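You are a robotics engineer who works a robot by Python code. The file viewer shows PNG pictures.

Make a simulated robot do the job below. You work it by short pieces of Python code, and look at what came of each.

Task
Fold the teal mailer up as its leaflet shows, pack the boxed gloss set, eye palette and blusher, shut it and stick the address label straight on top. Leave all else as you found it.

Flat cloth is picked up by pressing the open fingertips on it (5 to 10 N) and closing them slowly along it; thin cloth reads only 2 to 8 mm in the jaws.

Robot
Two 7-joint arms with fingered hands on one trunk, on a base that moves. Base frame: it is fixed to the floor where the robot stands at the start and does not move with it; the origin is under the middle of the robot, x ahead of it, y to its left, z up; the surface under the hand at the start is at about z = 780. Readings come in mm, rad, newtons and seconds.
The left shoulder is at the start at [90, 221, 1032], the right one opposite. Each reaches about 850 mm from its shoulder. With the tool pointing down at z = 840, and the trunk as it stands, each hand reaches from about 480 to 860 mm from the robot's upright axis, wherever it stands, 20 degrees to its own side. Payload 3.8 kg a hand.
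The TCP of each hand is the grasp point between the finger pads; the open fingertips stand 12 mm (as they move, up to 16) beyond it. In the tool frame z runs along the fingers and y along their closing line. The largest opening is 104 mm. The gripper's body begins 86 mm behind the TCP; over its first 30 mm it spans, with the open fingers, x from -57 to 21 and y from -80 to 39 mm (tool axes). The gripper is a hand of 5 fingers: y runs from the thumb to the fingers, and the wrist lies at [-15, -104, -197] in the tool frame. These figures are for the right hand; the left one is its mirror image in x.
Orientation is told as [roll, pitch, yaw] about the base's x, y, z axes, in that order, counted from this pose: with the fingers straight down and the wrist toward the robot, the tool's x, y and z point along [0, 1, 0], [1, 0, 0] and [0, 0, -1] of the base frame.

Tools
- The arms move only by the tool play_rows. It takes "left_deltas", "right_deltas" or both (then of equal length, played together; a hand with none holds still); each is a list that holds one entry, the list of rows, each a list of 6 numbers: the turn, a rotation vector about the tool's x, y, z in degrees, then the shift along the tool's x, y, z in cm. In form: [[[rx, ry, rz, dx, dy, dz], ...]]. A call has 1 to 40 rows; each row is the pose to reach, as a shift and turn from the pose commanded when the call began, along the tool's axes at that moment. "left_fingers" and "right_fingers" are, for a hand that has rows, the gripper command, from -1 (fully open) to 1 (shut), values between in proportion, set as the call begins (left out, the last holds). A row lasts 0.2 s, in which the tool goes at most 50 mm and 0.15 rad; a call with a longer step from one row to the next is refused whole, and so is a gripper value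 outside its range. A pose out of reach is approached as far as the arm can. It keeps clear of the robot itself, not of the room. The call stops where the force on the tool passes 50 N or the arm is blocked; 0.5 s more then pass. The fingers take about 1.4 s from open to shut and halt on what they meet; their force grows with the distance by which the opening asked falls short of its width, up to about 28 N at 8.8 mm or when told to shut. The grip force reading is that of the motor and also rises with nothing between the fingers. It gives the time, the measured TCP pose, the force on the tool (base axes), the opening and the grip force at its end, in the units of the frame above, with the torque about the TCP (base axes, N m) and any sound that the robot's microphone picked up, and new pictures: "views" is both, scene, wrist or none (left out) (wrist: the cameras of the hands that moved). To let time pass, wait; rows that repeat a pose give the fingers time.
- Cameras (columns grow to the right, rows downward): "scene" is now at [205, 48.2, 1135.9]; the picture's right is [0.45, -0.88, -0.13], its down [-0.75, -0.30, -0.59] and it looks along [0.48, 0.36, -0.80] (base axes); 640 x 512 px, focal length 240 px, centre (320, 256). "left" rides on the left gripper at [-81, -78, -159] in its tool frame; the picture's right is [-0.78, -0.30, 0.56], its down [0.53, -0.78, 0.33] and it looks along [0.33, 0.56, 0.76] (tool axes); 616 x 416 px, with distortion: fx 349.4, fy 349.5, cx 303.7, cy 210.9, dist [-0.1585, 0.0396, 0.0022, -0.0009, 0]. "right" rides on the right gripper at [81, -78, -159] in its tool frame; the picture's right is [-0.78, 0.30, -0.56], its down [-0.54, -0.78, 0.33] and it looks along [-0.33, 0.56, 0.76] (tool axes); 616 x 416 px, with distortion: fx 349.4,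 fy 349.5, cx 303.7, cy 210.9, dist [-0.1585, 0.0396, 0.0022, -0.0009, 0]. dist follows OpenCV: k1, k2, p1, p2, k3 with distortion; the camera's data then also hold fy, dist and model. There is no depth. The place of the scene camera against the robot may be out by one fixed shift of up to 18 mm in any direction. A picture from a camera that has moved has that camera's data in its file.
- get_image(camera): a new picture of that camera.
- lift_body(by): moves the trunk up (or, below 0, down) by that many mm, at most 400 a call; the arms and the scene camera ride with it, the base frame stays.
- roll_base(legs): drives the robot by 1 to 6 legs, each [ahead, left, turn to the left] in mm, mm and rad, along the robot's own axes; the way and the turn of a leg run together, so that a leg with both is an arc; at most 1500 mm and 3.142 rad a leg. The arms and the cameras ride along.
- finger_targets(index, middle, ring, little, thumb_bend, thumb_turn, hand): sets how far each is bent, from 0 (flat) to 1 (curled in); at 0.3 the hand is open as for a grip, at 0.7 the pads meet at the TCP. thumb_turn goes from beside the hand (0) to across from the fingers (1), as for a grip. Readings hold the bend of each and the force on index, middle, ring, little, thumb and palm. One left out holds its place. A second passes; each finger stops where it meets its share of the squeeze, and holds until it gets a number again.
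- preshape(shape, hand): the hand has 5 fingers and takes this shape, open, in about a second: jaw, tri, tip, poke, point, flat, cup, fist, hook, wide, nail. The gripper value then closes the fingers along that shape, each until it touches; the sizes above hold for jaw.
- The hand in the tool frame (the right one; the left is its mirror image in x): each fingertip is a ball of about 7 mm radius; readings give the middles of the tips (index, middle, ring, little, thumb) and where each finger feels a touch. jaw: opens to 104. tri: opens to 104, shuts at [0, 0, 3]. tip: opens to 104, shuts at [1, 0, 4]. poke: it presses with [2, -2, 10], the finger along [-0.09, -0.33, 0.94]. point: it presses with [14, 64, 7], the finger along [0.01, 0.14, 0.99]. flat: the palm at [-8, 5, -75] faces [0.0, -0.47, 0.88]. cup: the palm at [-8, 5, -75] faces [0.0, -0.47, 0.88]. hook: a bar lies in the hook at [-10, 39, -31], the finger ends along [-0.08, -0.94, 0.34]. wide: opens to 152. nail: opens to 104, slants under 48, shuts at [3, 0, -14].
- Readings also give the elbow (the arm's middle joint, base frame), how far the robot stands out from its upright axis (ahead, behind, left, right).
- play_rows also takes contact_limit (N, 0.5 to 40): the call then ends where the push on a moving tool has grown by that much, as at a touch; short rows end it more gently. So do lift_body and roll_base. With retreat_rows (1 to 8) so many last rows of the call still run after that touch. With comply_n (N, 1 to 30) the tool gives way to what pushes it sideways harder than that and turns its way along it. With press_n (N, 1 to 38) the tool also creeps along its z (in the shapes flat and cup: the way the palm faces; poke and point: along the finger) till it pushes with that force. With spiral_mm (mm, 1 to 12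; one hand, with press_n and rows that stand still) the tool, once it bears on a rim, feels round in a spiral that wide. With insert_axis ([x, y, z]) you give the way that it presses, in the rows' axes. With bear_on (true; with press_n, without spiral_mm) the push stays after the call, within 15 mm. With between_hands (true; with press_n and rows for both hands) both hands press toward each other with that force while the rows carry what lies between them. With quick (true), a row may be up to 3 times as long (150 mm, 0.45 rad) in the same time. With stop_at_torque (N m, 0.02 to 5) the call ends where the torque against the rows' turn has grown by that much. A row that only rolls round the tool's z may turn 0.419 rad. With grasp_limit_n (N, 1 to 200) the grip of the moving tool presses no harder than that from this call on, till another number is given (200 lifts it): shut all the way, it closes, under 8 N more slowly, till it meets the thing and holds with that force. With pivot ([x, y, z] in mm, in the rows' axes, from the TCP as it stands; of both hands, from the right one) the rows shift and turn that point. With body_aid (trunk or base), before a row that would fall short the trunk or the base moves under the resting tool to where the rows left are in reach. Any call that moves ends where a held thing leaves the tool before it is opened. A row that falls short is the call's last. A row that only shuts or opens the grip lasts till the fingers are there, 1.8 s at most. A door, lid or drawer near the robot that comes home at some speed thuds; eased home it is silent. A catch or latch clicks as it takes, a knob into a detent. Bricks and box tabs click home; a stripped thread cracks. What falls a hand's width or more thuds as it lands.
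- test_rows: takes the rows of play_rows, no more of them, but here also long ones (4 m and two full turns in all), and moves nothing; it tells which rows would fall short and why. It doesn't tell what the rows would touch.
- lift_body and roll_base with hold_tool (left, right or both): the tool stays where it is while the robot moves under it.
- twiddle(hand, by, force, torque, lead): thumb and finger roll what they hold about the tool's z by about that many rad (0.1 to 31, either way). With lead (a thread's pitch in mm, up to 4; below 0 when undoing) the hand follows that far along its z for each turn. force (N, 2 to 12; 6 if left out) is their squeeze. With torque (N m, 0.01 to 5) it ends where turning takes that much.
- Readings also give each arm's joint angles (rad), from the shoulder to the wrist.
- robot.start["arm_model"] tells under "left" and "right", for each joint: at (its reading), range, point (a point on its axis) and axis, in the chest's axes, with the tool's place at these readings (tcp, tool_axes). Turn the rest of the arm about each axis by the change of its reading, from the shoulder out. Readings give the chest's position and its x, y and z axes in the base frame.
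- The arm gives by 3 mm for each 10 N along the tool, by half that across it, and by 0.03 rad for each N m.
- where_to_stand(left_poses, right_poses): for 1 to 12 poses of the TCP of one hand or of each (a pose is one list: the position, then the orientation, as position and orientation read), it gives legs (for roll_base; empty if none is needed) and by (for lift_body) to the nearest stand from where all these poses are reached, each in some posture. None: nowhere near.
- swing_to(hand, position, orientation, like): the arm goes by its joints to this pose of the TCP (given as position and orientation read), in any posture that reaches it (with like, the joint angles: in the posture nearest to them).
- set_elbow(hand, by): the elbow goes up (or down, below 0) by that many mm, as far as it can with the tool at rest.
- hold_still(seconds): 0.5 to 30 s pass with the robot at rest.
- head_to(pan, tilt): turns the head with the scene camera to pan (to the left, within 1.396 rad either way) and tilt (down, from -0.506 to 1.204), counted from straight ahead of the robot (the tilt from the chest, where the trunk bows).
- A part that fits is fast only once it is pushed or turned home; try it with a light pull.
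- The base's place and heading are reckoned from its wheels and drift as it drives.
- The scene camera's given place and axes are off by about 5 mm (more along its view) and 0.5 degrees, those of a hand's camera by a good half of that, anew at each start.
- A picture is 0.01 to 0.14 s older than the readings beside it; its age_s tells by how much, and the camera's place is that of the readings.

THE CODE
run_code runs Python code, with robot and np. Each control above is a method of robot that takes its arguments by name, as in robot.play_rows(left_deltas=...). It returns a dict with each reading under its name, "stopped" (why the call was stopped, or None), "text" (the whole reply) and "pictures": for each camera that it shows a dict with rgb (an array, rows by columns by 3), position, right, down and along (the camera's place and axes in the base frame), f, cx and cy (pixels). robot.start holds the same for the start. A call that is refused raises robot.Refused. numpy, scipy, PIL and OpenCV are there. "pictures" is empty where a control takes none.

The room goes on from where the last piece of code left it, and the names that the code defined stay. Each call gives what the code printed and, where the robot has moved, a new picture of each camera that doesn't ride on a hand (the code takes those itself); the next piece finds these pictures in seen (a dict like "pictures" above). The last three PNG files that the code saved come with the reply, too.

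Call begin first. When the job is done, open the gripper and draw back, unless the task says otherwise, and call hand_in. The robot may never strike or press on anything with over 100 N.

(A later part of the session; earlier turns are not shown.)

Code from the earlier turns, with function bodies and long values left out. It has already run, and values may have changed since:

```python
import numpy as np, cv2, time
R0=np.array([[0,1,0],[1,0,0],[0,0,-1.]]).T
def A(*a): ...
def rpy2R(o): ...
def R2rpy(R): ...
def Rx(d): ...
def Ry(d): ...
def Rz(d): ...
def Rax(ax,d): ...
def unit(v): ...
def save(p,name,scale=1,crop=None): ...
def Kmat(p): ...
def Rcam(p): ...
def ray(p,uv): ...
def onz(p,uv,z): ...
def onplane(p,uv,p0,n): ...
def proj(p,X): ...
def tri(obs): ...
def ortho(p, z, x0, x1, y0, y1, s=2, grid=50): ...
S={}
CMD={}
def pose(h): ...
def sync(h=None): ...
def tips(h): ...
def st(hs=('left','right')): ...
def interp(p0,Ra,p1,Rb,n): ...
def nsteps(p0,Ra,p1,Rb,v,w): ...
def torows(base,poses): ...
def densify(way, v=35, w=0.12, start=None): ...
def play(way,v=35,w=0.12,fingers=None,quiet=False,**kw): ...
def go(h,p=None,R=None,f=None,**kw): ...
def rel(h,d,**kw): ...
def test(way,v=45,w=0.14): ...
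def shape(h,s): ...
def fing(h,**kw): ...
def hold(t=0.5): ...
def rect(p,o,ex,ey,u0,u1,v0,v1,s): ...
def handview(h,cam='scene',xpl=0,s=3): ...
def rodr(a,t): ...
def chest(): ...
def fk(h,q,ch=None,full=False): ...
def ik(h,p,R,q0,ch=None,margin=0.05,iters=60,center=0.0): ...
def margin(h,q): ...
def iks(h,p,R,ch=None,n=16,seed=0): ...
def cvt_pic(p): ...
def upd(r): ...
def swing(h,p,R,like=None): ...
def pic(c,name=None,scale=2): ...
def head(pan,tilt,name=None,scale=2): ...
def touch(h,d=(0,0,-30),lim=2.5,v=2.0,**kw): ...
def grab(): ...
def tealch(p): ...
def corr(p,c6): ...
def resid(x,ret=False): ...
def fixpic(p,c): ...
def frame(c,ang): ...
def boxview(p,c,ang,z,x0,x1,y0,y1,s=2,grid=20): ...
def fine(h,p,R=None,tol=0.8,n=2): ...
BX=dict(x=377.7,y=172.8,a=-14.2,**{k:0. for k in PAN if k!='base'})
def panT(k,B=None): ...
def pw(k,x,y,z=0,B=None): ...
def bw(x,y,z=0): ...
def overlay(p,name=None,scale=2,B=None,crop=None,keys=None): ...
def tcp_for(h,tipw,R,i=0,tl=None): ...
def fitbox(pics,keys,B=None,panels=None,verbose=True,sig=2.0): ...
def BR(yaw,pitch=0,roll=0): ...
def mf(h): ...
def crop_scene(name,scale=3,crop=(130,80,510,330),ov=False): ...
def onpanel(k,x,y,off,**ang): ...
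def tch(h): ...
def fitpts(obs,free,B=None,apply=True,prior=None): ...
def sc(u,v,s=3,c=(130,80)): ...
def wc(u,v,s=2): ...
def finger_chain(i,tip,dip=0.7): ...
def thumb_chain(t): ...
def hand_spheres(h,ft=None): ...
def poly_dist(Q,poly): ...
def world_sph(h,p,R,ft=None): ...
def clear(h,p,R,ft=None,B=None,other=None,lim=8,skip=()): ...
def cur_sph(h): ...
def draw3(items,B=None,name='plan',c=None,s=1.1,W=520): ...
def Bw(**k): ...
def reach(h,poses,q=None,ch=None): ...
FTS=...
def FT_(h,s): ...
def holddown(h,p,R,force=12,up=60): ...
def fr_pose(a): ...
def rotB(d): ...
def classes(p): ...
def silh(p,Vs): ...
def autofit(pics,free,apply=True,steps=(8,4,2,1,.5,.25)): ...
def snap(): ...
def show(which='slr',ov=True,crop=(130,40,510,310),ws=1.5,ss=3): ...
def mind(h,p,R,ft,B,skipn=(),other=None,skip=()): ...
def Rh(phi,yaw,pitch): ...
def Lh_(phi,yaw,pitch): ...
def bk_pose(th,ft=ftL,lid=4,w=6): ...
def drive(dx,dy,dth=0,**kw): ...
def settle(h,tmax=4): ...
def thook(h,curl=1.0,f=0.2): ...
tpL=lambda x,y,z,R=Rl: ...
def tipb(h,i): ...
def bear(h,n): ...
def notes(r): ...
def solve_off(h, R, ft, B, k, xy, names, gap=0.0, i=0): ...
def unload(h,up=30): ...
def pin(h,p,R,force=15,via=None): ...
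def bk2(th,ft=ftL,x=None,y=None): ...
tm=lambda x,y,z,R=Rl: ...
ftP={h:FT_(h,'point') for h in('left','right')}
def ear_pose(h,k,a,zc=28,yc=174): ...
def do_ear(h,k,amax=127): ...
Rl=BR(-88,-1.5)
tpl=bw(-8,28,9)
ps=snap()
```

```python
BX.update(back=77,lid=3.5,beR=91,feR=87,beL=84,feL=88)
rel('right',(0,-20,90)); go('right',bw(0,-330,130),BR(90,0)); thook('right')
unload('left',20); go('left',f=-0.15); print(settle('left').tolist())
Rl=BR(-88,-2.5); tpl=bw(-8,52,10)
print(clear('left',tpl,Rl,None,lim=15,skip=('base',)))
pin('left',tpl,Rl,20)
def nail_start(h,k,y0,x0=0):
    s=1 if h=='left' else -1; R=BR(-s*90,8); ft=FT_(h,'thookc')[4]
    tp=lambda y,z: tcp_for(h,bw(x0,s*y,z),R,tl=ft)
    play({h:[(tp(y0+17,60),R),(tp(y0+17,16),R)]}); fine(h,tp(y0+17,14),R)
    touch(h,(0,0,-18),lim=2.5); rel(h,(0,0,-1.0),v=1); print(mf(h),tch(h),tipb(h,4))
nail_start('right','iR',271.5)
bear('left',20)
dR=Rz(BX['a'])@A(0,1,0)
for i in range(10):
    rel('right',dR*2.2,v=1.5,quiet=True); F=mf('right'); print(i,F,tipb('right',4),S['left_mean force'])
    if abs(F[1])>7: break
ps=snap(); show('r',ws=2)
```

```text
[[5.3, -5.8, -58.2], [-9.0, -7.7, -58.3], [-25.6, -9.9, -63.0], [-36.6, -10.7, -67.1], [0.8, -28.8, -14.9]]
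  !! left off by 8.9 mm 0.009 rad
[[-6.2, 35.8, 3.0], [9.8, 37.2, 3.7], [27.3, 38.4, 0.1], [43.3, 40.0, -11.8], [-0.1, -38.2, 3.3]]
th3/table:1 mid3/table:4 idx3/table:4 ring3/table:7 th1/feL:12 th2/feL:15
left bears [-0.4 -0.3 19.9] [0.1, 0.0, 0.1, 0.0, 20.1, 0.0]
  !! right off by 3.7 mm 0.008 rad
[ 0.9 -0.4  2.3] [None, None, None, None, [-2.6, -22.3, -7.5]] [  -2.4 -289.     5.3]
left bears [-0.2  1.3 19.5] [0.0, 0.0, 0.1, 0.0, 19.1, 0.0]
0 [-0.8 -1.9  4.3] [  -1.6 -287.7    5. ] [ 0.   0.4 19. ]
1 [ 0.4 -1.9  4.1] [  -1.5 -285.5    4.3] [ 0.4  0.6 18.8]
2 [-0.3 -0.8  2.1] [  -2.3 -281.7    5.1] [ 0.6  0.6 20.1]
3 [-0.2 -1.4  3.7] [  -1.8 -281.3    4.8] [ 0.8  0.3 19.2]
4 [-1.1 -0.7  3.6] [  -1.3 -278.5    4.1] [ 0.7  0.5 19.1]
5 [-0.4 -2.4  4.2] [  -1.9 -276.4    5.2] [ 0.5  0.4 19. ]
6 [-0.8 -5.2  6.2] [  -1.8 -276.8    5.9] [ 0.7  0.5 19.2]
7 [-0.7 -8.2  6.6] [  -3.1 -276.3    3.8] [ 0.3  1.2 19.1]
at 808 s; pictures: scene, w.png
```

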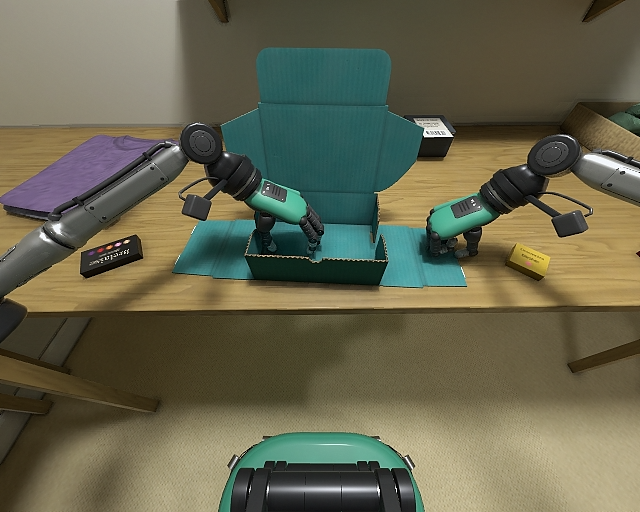

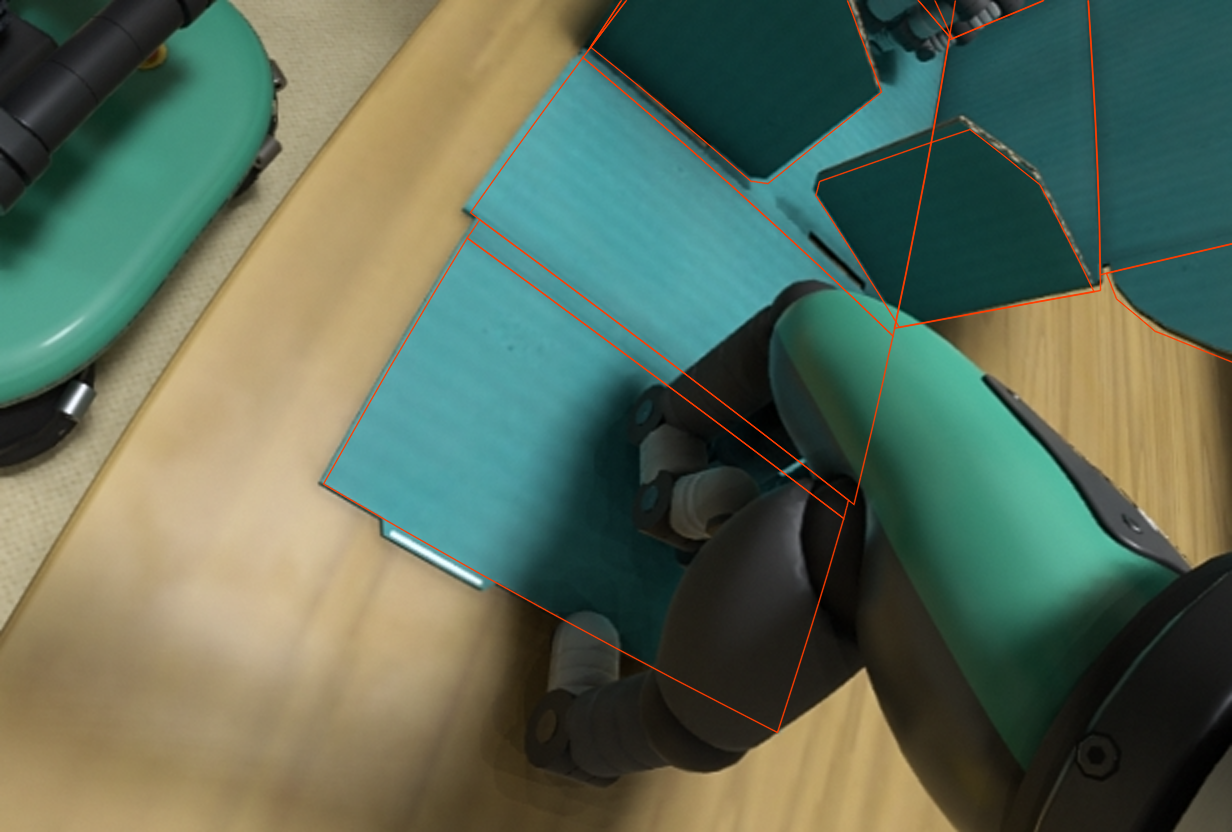

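```python
def fr_lift(h,zmax=38,P=6):
    s=1 if h=='left' else -1; dd=Rz(BX['a'])@A(0,-s,0); k=0
    p,R=CMD[h]
    for i in range(22):
        F=np.array(S[h+'_mean force']); push=-(F@dd)
        step=np.clip((P-push)*0.6+0.5*(tipb(h,4)[2]>14),-1.5,3.5)
        p=p+A(0,0,3)+dd*step
        rows=torows(CMD[h],interp(*CMD[h],p,R,3)); upd(robot.play_rows(**{h+'_deltas':rows})); CMD[h]=(p,R)
        F=mf(h); t=tipb(h,4); print(i,F,t)
        if t[2]>zmax or (t[2]>12 and np.linalg.norm(F)<1.2): break
fr_lift('right',40)
ps=snap(); BX.update(sR=5,tR=8,iR=8); autofit(ps,['sR','tR','iR']); show('rs',ws=2,crop=(330,170,520,310),ss=4)
```

```text
0 [ 0.2 -4.7  2.1] [  -3.1 -276.5    4.2]
1 [ 0.3 -4.7 -0.5] [  -1.7 -276.2    7.8]
2 [-0.4 -6.   0.1] [  -1.4 -275.     9.8]
3 [ 0.2 -5.2  0.4] [  -1.7 -275.1   14. ]
4 [ 0.  -5.4 -0.4] [  -0.8 -274.1   16.5]
5 [-0.5 -6.1  0.3] [  -1.9 -275.    18.3]
6 [ 0.  -6.3  0.4] [  -2.2 -273.7   21.5]
7 [ 0.2 -6.6  0.5] [  -1.5 -273.1   23.1]
8 [-0.1 -6.4  0.6] [  -2.2 -273.7   26.1]
9 [-0.2 -4.5  0.3] [  -3.1 -273.6   31.1]
10 [ 0.  -5.7  1. ] [  -2.8 -271.7   35.3]
11 [-0.4 -4.9  1. ] [  -2.4 -270.6   38.9]
12 [-0.3 -5.9  1.2] [  -0.6 -270.1   41.1]
fit {'sR': 4.8, 'tR': 8.8, 'iR': 8.2} gain 45
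at 826 s; pictures: scene, s.png, w.png
```

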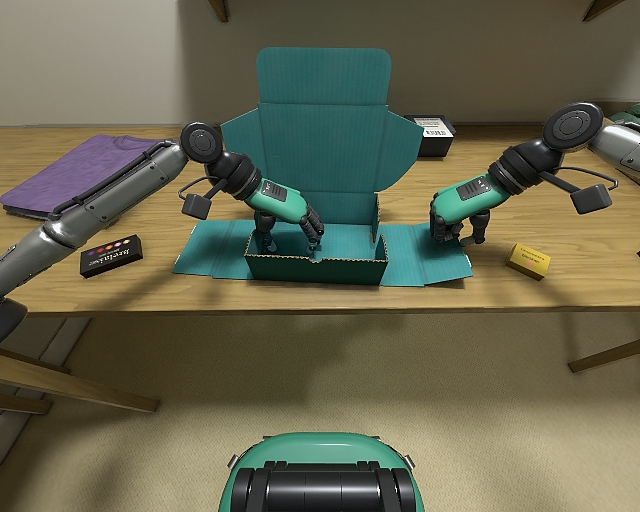

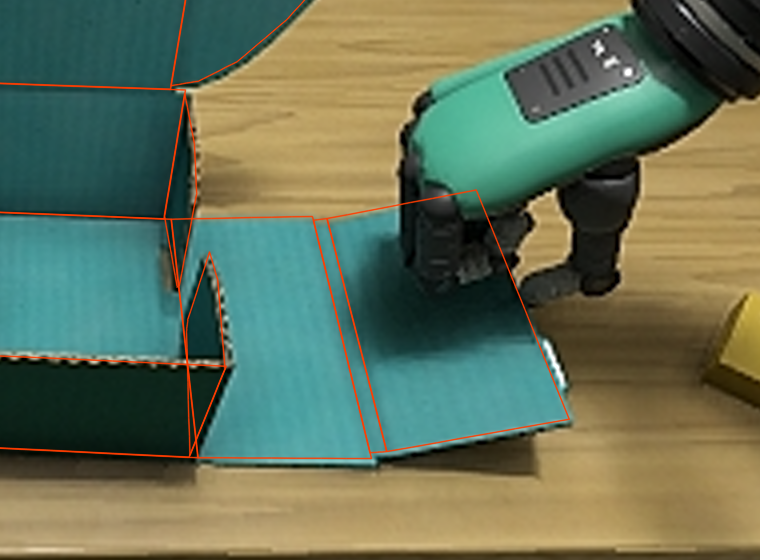

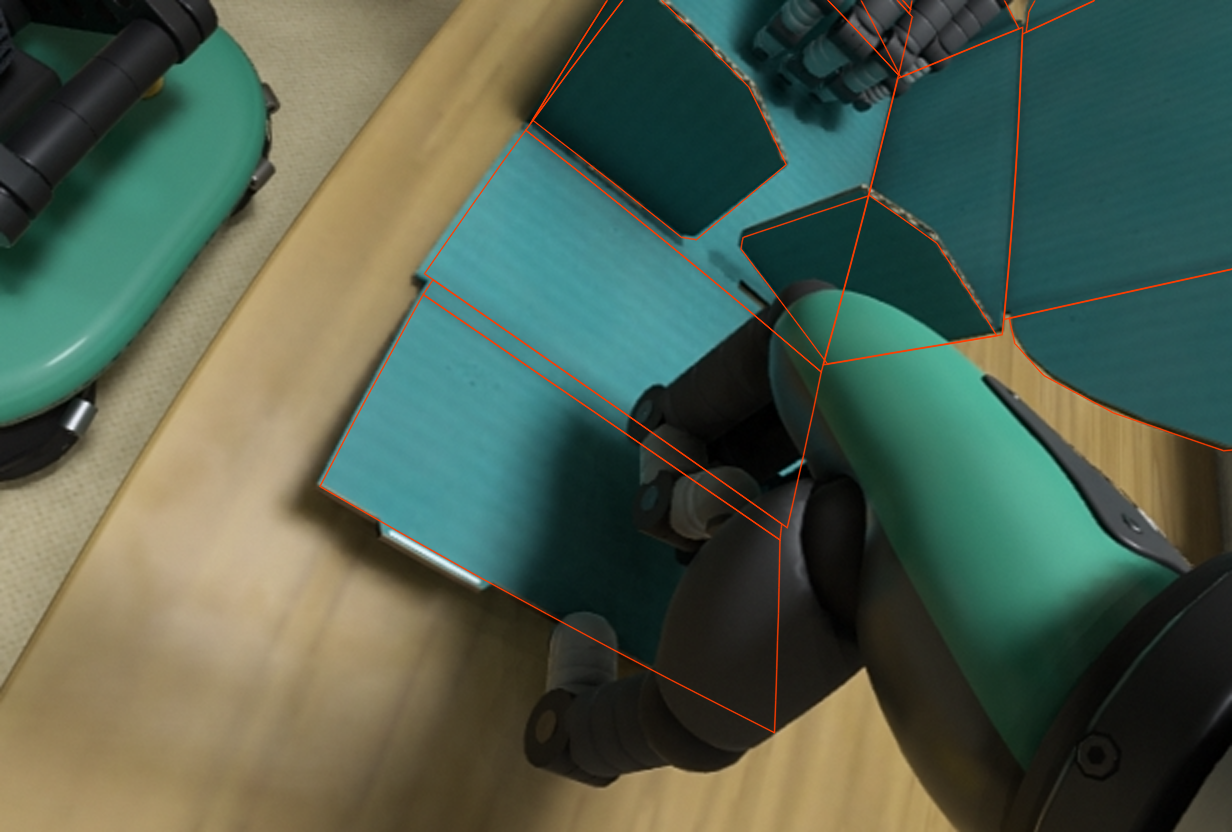

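```python
fr_lift('right',56,P=5)
def back_off(h,n=22):
    s=1 if h=='left' else -1; p,R=CMD[h]; p=p+Rz(BX['a'])@A(0,s*n,3)
    upd(robot.play_rows(**{h+'_deltas':torows(CMD[h],interp(*CMD[h],p,R,12))})); hold(1); sync(h)
back_off('right',28); print(mf('right'))
ps=snap(); BX.update(sR=2,tR=8,iR=8); autofit(ps,['sR','tR','iR']); print(pw('iR',0,-271.5)-bw(0,0,0)); show('rs',ws=1.5,crop=(330,170,520,310),ss=4)
```

```text
0 [-0.4 -4.1  0.7] [  -3.4 -269.8   44.1]
1 [-1.1 -4.1  0.9] [  -1.  -268.5   45. ]
2 [-0.1 -4.8  1. ] [  -2.1 -267.2   48.1]
3 [ 0.4 -3.3  0. ] [  -2.3 -265.3   53. ]
4 [-0.5 -2.9  0.7] [  -1.5 -264.4   55.8]
5 [-0.6 -4.7  1. ] [  -0.6 -263.4   59.6]
[ 0.1 -0.1 -0.3]
fit {'sR': -5.5, 'tR': 3.0, 'iR': 10.0} gain 4197
[ -17.4 -270.     1.9]
at 839 s; pictures: scene, s.png, w.png
```

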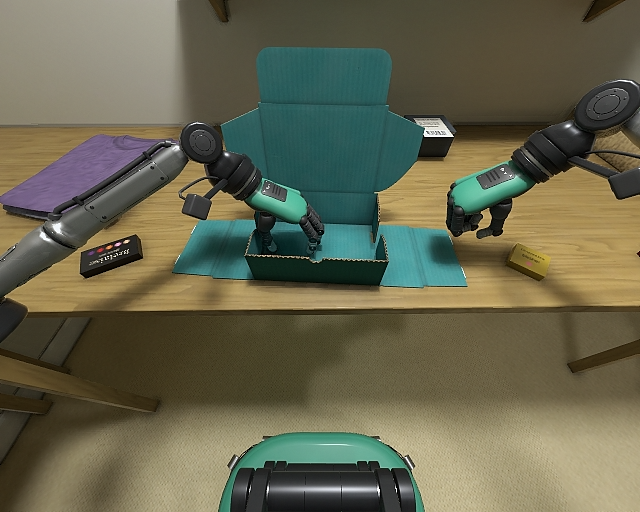

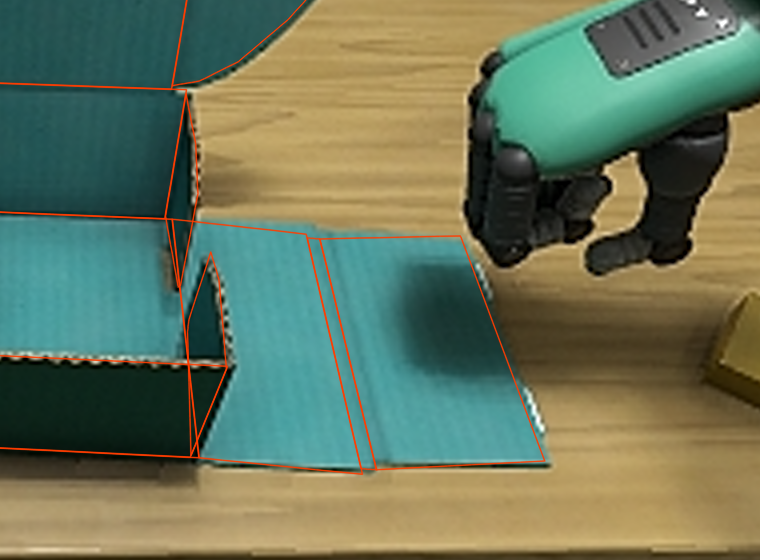

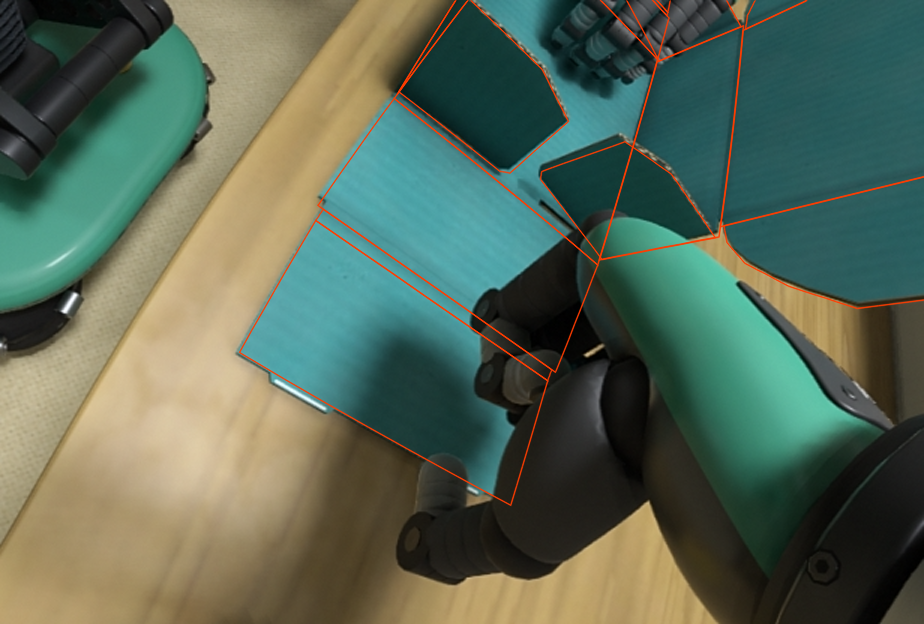

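```python
BX.update(sR=0,tR=0,iR=0)
def rawgo(h,p,R,n=2,**kw):
    upd(robot.play_rows(**{h+'_deltas':torows(CMD[h],interp(*CMD[h],p,R,n))},**kw)); CMD[h]=(np.array(p,float),R)
def nail_arc(h,amax=50,P=4.5):
    s=1 if h=='left' else -1; Rb=Rz(BX['a']); dd=Rb@A(0,-s,0)
    for i in range(10):
        rel(h,dd*2.2,v=1.5,quiet=True); F=mf(h)
        if -(F@dd)>7: break
    print('butt',F,tipb(h,4))
    nl=A(0,-23,-8); p,R=CMD[h]; c=Rb.T@(p+R@nl-bw(0,0,0)); r=s*c[1]-116.5; x=c[0]; a=np.degrees(np.arctan2(c[2]+1.3,r)); r=np.hypot(r,c[2]+1.3)
    for i in range(40):
        u=Rb@A(0,s*np.cos(np.radians(a)),np.sin(np.radians(a))); push=np.array(S[h+'_mean force'])@u
        r-=np.clip(((P+1.5 if a<4 else P)-push)*0.6+0.5*(a>8),-1.5,3.0); a+=1.2 if a<4 else 2.5
        R=BR(-s*90,8+max(a-10,0)*0.45); n=bw(x,s*(116.5+r*np.cos(np.radians(a))),-1.3+r*np.sin(np.radians(a)))
        rawgo(h,n-R@nl,R,3); F=mf(h)
        if i%3==0: print(round(a),round(r),F,tipb(h,4))
        if a>=amax or (a>6 and np.linalg.norm(F)<1.0): break
    print('end',round(a),round(r),F); return a
nail_start('right','iR',268); bear('left',20)
a=nail_arc('right',50)
ps=snap(); BX.update(sR=35,tR=12,iR=12); autofit(ps,['sR','tR','iR']); show('rs',ws=1.5,crop=(300,120,520,310),ss=3.5)
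```

```text
[ 0.2 -0.   2.3] [None, None, None, None, [-2.0, -22.7, -6.4]] [  -1.6 -285.9    7.1]
left bears [ 0.1  0.5 19.6] [0.0, 0.1, 0.0, 0.1, 19.9, 0.0]
butt [-0.8 -9.4  7.2] [  -3.  -276.5    6.5]
1 149 [ 0.7 -6.6  0.9] [  -2.9 -275.     6.3]
4 150 [ 1.1 -5.6  0.3] [  -2. -276.   13.]
12 150 [ 0.  -4.8  0.8] [  -0.9 -272.1   35.9]
19 148 [ 0.2 -3.7  1. ] [  -3.3 -264.9   52.9]
end 24 147 [ 0.2 -0.2  0.2]
fit {'sR': 6.0, 'tR': -8.0, 'iR': -3.5} gain 27250
at 872 s; pictures: scene, s.png, w.png
```

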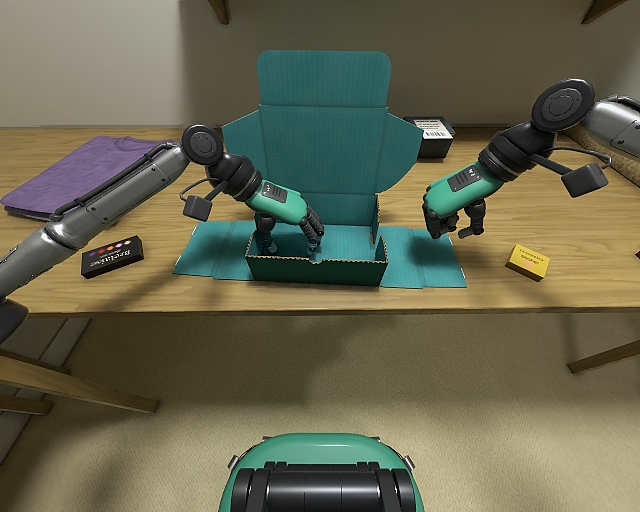

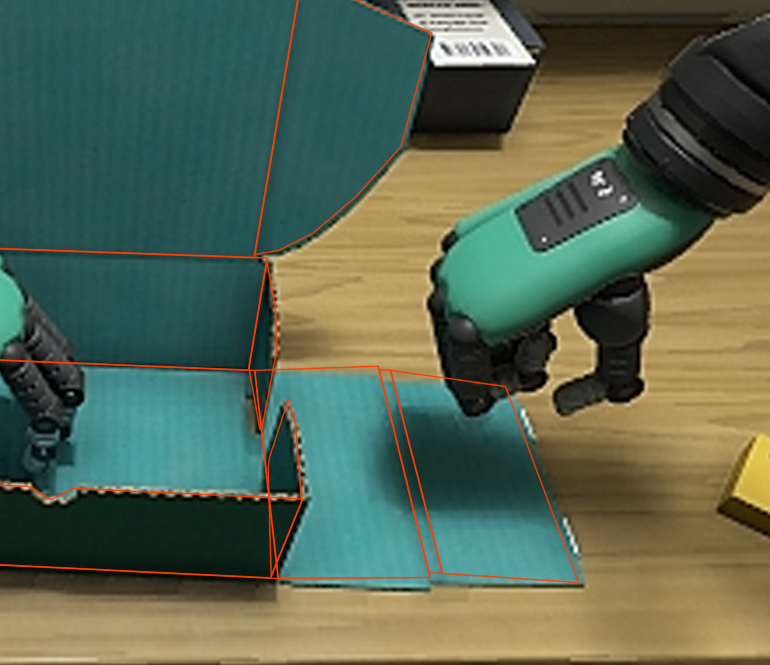

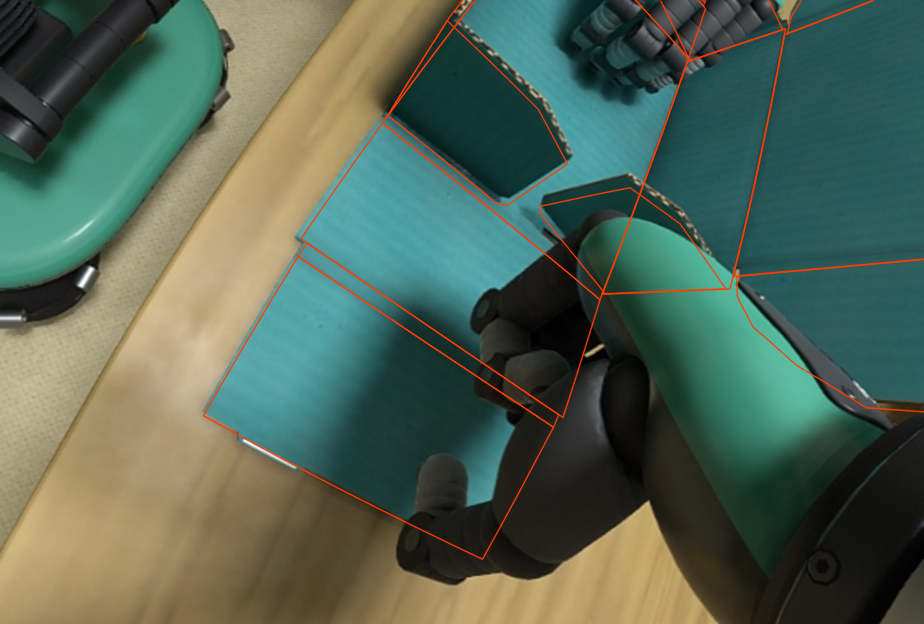

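```python
BX.update(sR=0,tR=0,iR=0)
def nail_arc(h,amax=45,P=8,rmin=118):
    s=1 if h=='left' else -1; Rb=Rz(BX['a']); dd=Rb@A(0,-s,0)
    for i in range(10):
        rel(h,dd*2.2,v=1.5,quiet=True); F=mf(h)
        if -(F@dd)>8: break
    print('butt',F,tipb(h,4))
    nl=A(0,-23,-8); p,R=CMD[h]; c=Rb.T@(p+R@nl-bw(0,0,0)); r=s*c[1]-116.5; x=c[0]; a=np.degrees(np.arctan2(c[2]+1.3,r)); r=np.hypot(r,c[2]+1.3)
    for i in range(45):
        u=Rb@A(0,s*np.cos(np.radians(a)),np.sin(np.radians(a))); push=np.array(S[h+'_mean force'])@u
        dr=np.clip((P-push)*0.7+0.6*(a>8),-1.0,4.0); r-=dr; a+=1.2 if a<4 else (2.0 if push>5.5 else 0.6)
        R=BR(-s*90,8+max(a-10,0)*0.3); n=bw(x,s*(116.5+r*np.cos(np.radians(a))),-1.3+r*np.sin(np.radians(a)))
        rawgo(h,n-R@nl,R,3); F=mf(h)
        if i%3==0: print(round(a),round(r),F,tipb(h,4))
        if a>=amax or r<rmin or (a>6 and np.linalg.norm(F)<1.0): break
    print('end',round(a),round(r),F); return a
nail_start('right','iR',268); bear('left',22)
a=nail_arc('right')
ps=snap(); BX.update(sR=10,tR=25,iR=25); autofit(ps,['sR','tR','iR']); show('rs',ws=1.5,crop=(300,120,520,310),ss=3.5)
```

```text
[0.1 0.3 1.2] [None, None, None, None, [-2.1, -22.3, -6.5]] [   1.1 -282.5    6.4]
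left bears [ 0.6  1.  22.4] [0.1, 0.1, 0.0, 0.1, 22.8, 0.0]
butt [-1.2 -9.1  6.6] [   1.5 -276.4    4.6]
1 146 [-0.7 -6.7  0.6] [   0.4 -277.5    4.8]
4 145 [-0.4 -8.4 -0.1] [   0.8 -274.    11.8]
10 143 [ 0.  -8.7  1.4] [   0.6 -272.3   27.4]
16 142 [-0.2 -6.7  1.6] [   0.9 -265.7   42.3]
22 138 [-0.6 -6.5  3.4] [   0.2 -256.4   56.1]
28 134 [-0.3 -4.1  3.3] [   3.1 -245.7   66.5]
33 129 [ 0.5 -3.8  4. ] [   2.5 -232.8   75.1]
37 122 [ 0.2  0.3 -0.1] [   1.9 -219.    79.8]
end 37 122 [ 0.2  0.3 -0.1]
fit {'sR': 1.5, 'tR': 17.0, 'iR': 17.0} gain 8770
at 919 s; pictures: scene, s.png, w.png
```

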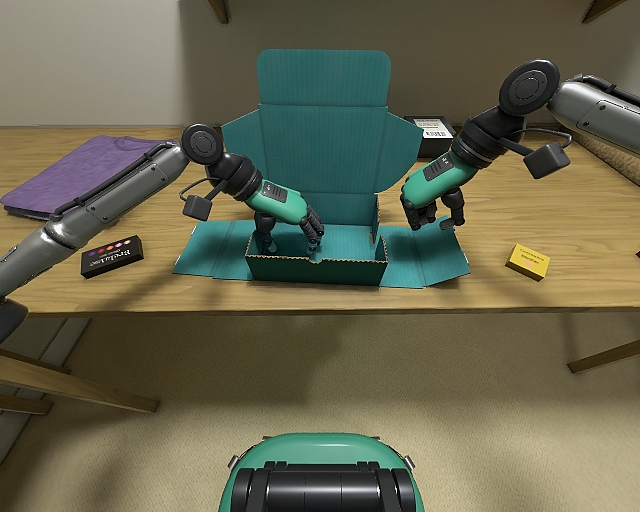

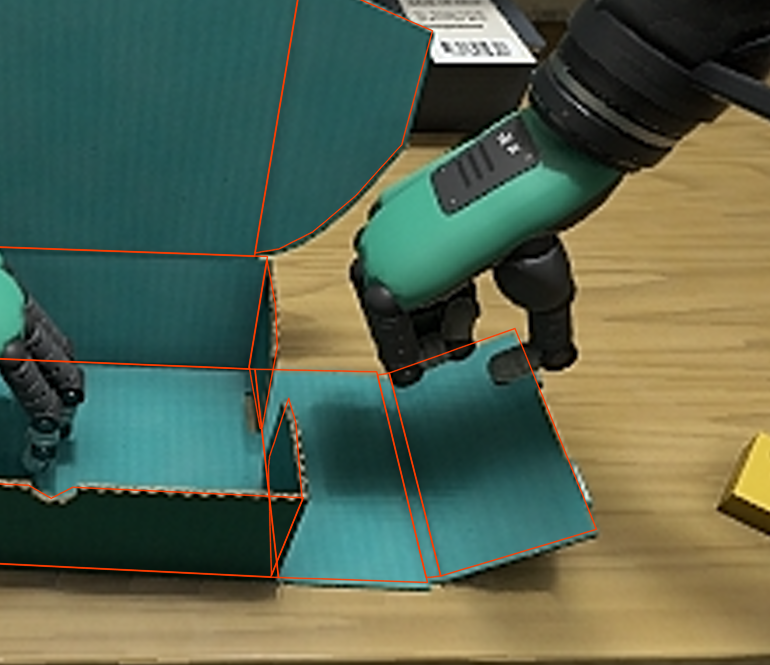

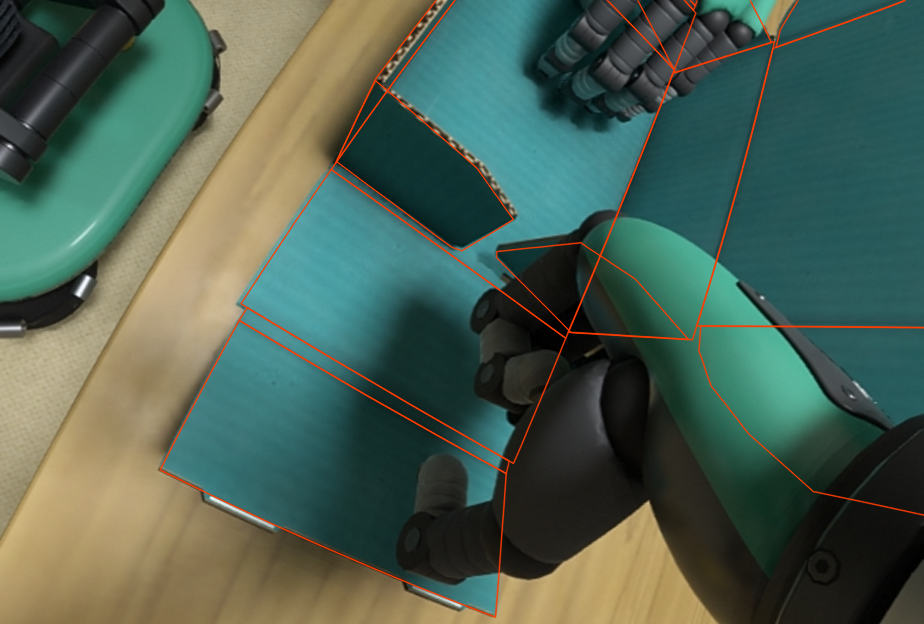

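```python
BX.update(sR=0.5,tR=17,iR=18)
rel('right',(0,-40,70)); go('right',bw(0,-420,130),BR(90,-8))
shape('right','jaw'); fing('right',index=0,middle=0,ring=0,little=0,thumb_bend=0.0,thumb_turn=0.0); print(settle('right').tolist())
FTS['flat2']=[[11,95.5,-24.5],[-11,106,-20],[-32.5,98,-24],[-54,76,-36],[107,-45.5,-89]]
def side1(h,sa):
    s=1 if h=='left' else -1; n='L' if h=='left' else 'R'; ft=FT_(h,'flat2')
    B=Bw(**{'s'+n:sa,'t'+n:BX['t'+n]+3,'i'+n:BX['i'+n]+3}); R=BR(-s*90,np.interp(sa,[0,40,90],[-10,-5,0]))
    if sa<35: tip=pw('i'+n,-8,s*np.interp(sa,[0,10,30],[226,216,203]),-10.5,B)
    else: tip=pw('s'+n,-8,s*np.interp(sa,[35,55],[190,180]),-11,B)
    return tcp_for(h,tip,R,tl=ft[1]),R,B
for sa in(0,10,20,30,40,55,70,80,91):
    p,R,B=side1('right',sa); B['feR']=max(87,min(sa,91)); print(sa,clear('right',p,R,FT_('right','flat2'),B,other=cur_sph('left')),'|',clear('left',*pose('left'),None,B,skip=('base',)))
print(reach('right',[side1('right',sa)[:2] for sa in(0,10,30,55,91)]))
C,r,n=world_sph('right',*side1('right',0)[:2],FT_('right','flat2')); m=C[:,1]<-150; print((C[m,2]-r[m]).min()-781)
```

```text
!! right off by 3.5 mm 0.009 rad
[[11.9, 96.3, -24.4], [-10.1, 107.8, -19.4], [-32.6, 98.9, -24.7], [-54.7, 78.5, -37.8], [106.9, -46.0, -88.5]]
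0 mid3/iR:1 ring2/iR:4 mid2/iR:4 ring3/iR:5 idx2/iR:5 idx3/iR:6 lit2/iR:6 lit3/iR:6 idx1/iR:8 | th3/table:3 mid3/table:4 idx3/table:5 ring3/table:8
10 mid3/iR:1 ring3/iR:6 mid2/iR:7 idx3/iR:8 ring2/iR:8 | th3/table:3 mid3/table:4 idx3/table:5 ring3/table:8
20 mid3/iR:1 mid3/tR:6 ring3/iR:7 | th3/table:3 mid3/table:4 idx3/table:5 ring3/table:8
30 mid3/iR:1 mid3/tR:2 ring3/iR:8 | th3/table:3 mid3/table:4 idx3/table:5 ring3/table:8
40 mid3/sR:1 mid3/tR:2 ring3/sR:5 ring3/tR:5 mid3/iR:5 ring3/iR:6 idx3/tR:7 idx3/sR:7 mid2/tR:7 | th3/table:3 mid3/table:4 idx3/table:5 ring3/table:8
55 mid3/sR:1 mid3/tR:5 ring3/sR:6 ring3/tR:7 mid2/tR:8 | th3/table:3 mid3/table:4 idx3/table:5 ring3/table:8
70 mid3/sR:1 mid3/tR:7 ring3/sR:8 | th3/table:3 mid3/table:4 idx3/table:5 ring3/table:8
80 mid3/sR:1 mid3/tR:7 | th3/table:3 mid3/table:4 idx3/table:5 ring3/table:8
91 mid3/sR:1 mid3/feR:6 mid3/tR:8 | th3/table:3 mid3/table:4 idx3/table:5 ring3/table:8
('0.60 0.67 0.71 0.69 0.63', [1.15, 1.18, -0.81, 1.88, 1.88, -1.36, -0.94])
46.62461927483707
at 928 s; pictures: scene
```

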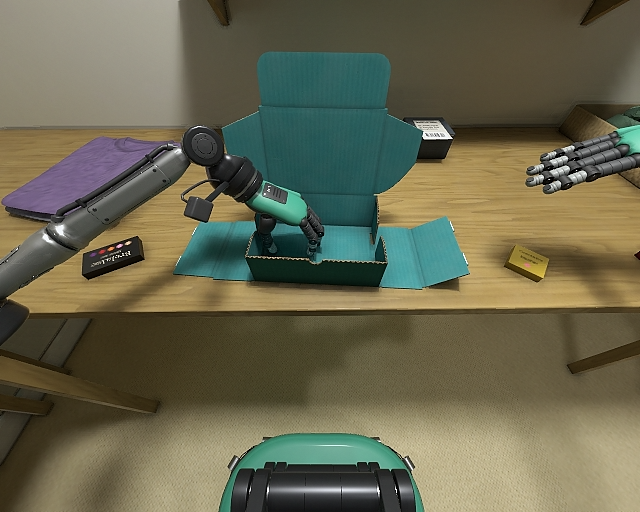

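```python
def raise_side(h):
    s=1 if h=='left' else -1; n='L' if h=='left' else 'R'; ft=FT_(h,'flat2')
    p,R,_=side1(h,0); Rb=Rz(BX['a'])
    play({h:[(p+Rb@A(0,s*62,70),R),(p+Rb@A(0,s*58,16),R)]}); fine(h,p+Rb@A(0,s*55,14),R)
    go(h,p+Rb@A(0,s*4,0),R,v=6); print('in',mf(h))
    for seg in([5,10,15,20],[25,30,36,42],[50,57,63,70],[77,84,90]):
        play({h:[side1(h,a)[:2] for a in seg]},v=6,w=0.05); print(seg[-1],mf(h),S[h+'_finger forces'],S[('left' if s<0 else 'right')+'_mean force'])
raise_side('right')
BX.update(sR=89,feR=90); ps=snap(); autofit(ps,['tR','iR','x','y']); show('lrs',ws=1.5,crop=(200,60,520,310),ss=3)
```

```text
in [-0.1 -0.6 -0.2]
20 [-0.6 -1.6 -0.2] [0.6, 0.1, 0.5, 0.0, 0.1, 0.1] [ 0.5  1.7 21.4]
42 [-3.  -9.5 10.9] [0.0, 17.8, 0.0, 0.0, 0.0, 0.0] [ 1.5  1.6 21.4]
70 [-2.4 -3.6  7.9] [0.0, 10.4, 0.0, 0.1, 0.1, 0.1] [ 1.5  1.8 22.2]
90 [-0.9 -0.9  9.9] [0.0, 10.4, 0.0, 0.0, 0.0, 0.0] [ 2.   1.1 22.6]
fit {'tR': 28.2, 'iR': 17.5, 'x': 366.8, 'y': 165.5} gain 1745
at 944 s; pictures: scene, s.png, w.png
```

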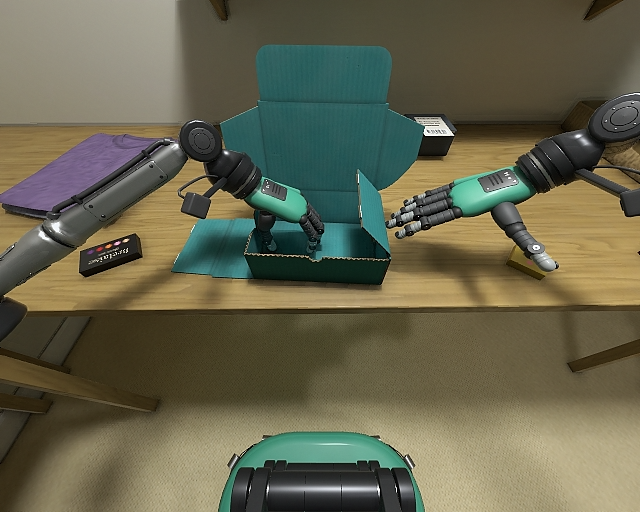

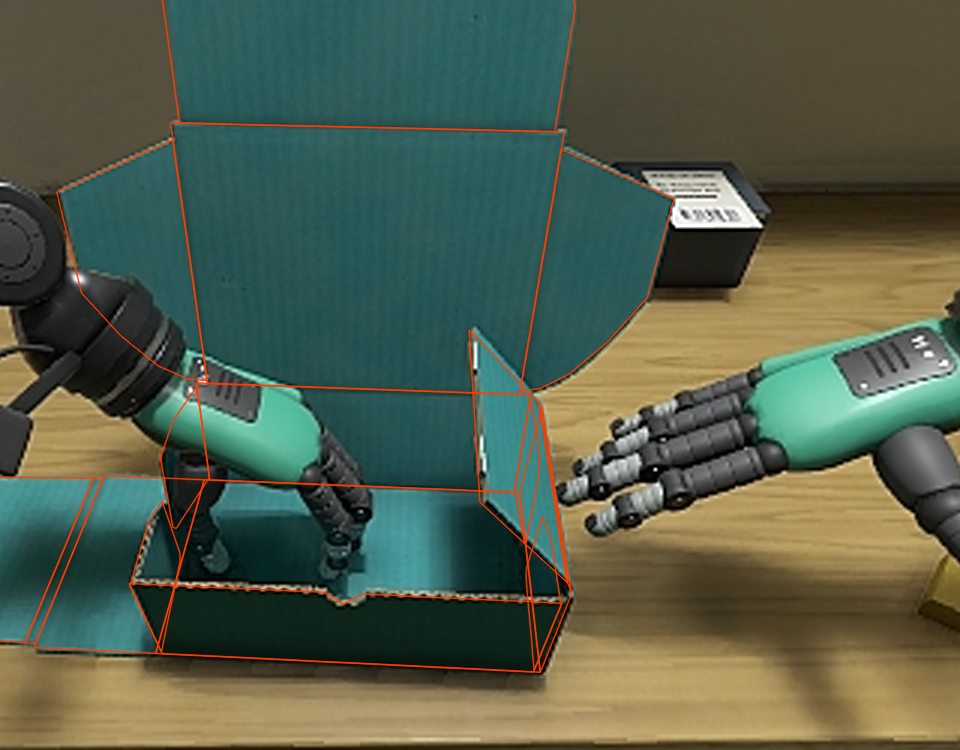

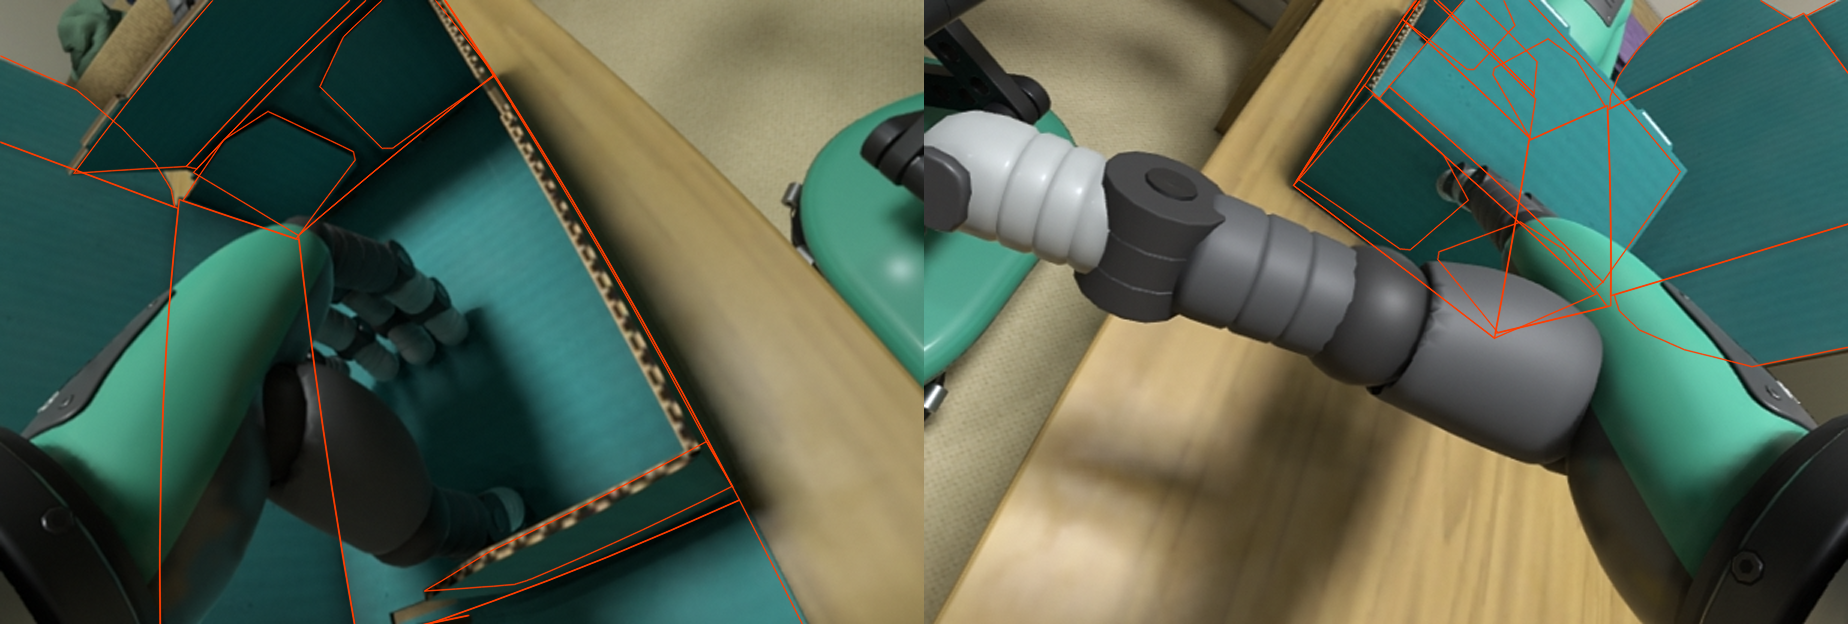

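```python
Rb=Rz(BX['a'])
for i in range(4):
    p,R=CMD['right']; rawgo('right',p+Rb@A(0,-1.0,3),R,3); F=mf('right'); print(F,tch('right'))
    if F[2]<1.5: break
for i in range(4):
    p,R=CMD['right']; rawgo('right',p+Rb@A(0,-14,-1),R,5); F=mf('right'); print(F,tipb('right',1))
sync('right')
BX.update(sR=60,tR=22,iR=18); ps=snap(); autofit(ps,['sR','tR','iR']); show('lrs',ws=1.5,crop=(200,60,520,310),ss=3)
```

```text
[-0.2 -0.7  8.1] [None, [-9.2, 117.1, -23.4], None, None, None]
[-0.6 -1.   9.4] [None, [-8.5, 115.4, -19.7], None, None, None]
[-0.9 -1.1  7.9] [None, [-9.3, 114.2, -18.1], None, None, None]
[ 0.6 -1.5  4.7] [None, [-7.6, 115.1, -20.4], None, None, None]
[ 0.  -1.2  4. ] [  -7.4 -144.9   78.4]
[ 0.7 -0.2 -0.3] [  -7.1 -161.5   74.2]
[-0.1  0.3  0.4] [  -7.7 -174.4   71.1]
[-0.2 -0.  -0. ] [  -7. -188.   70.]
fit {'sR': 62.2, 'tR': 26.0, 'iR': 18.0} gain 888
at 959 s; pictures: scene, s.png, w.png
```

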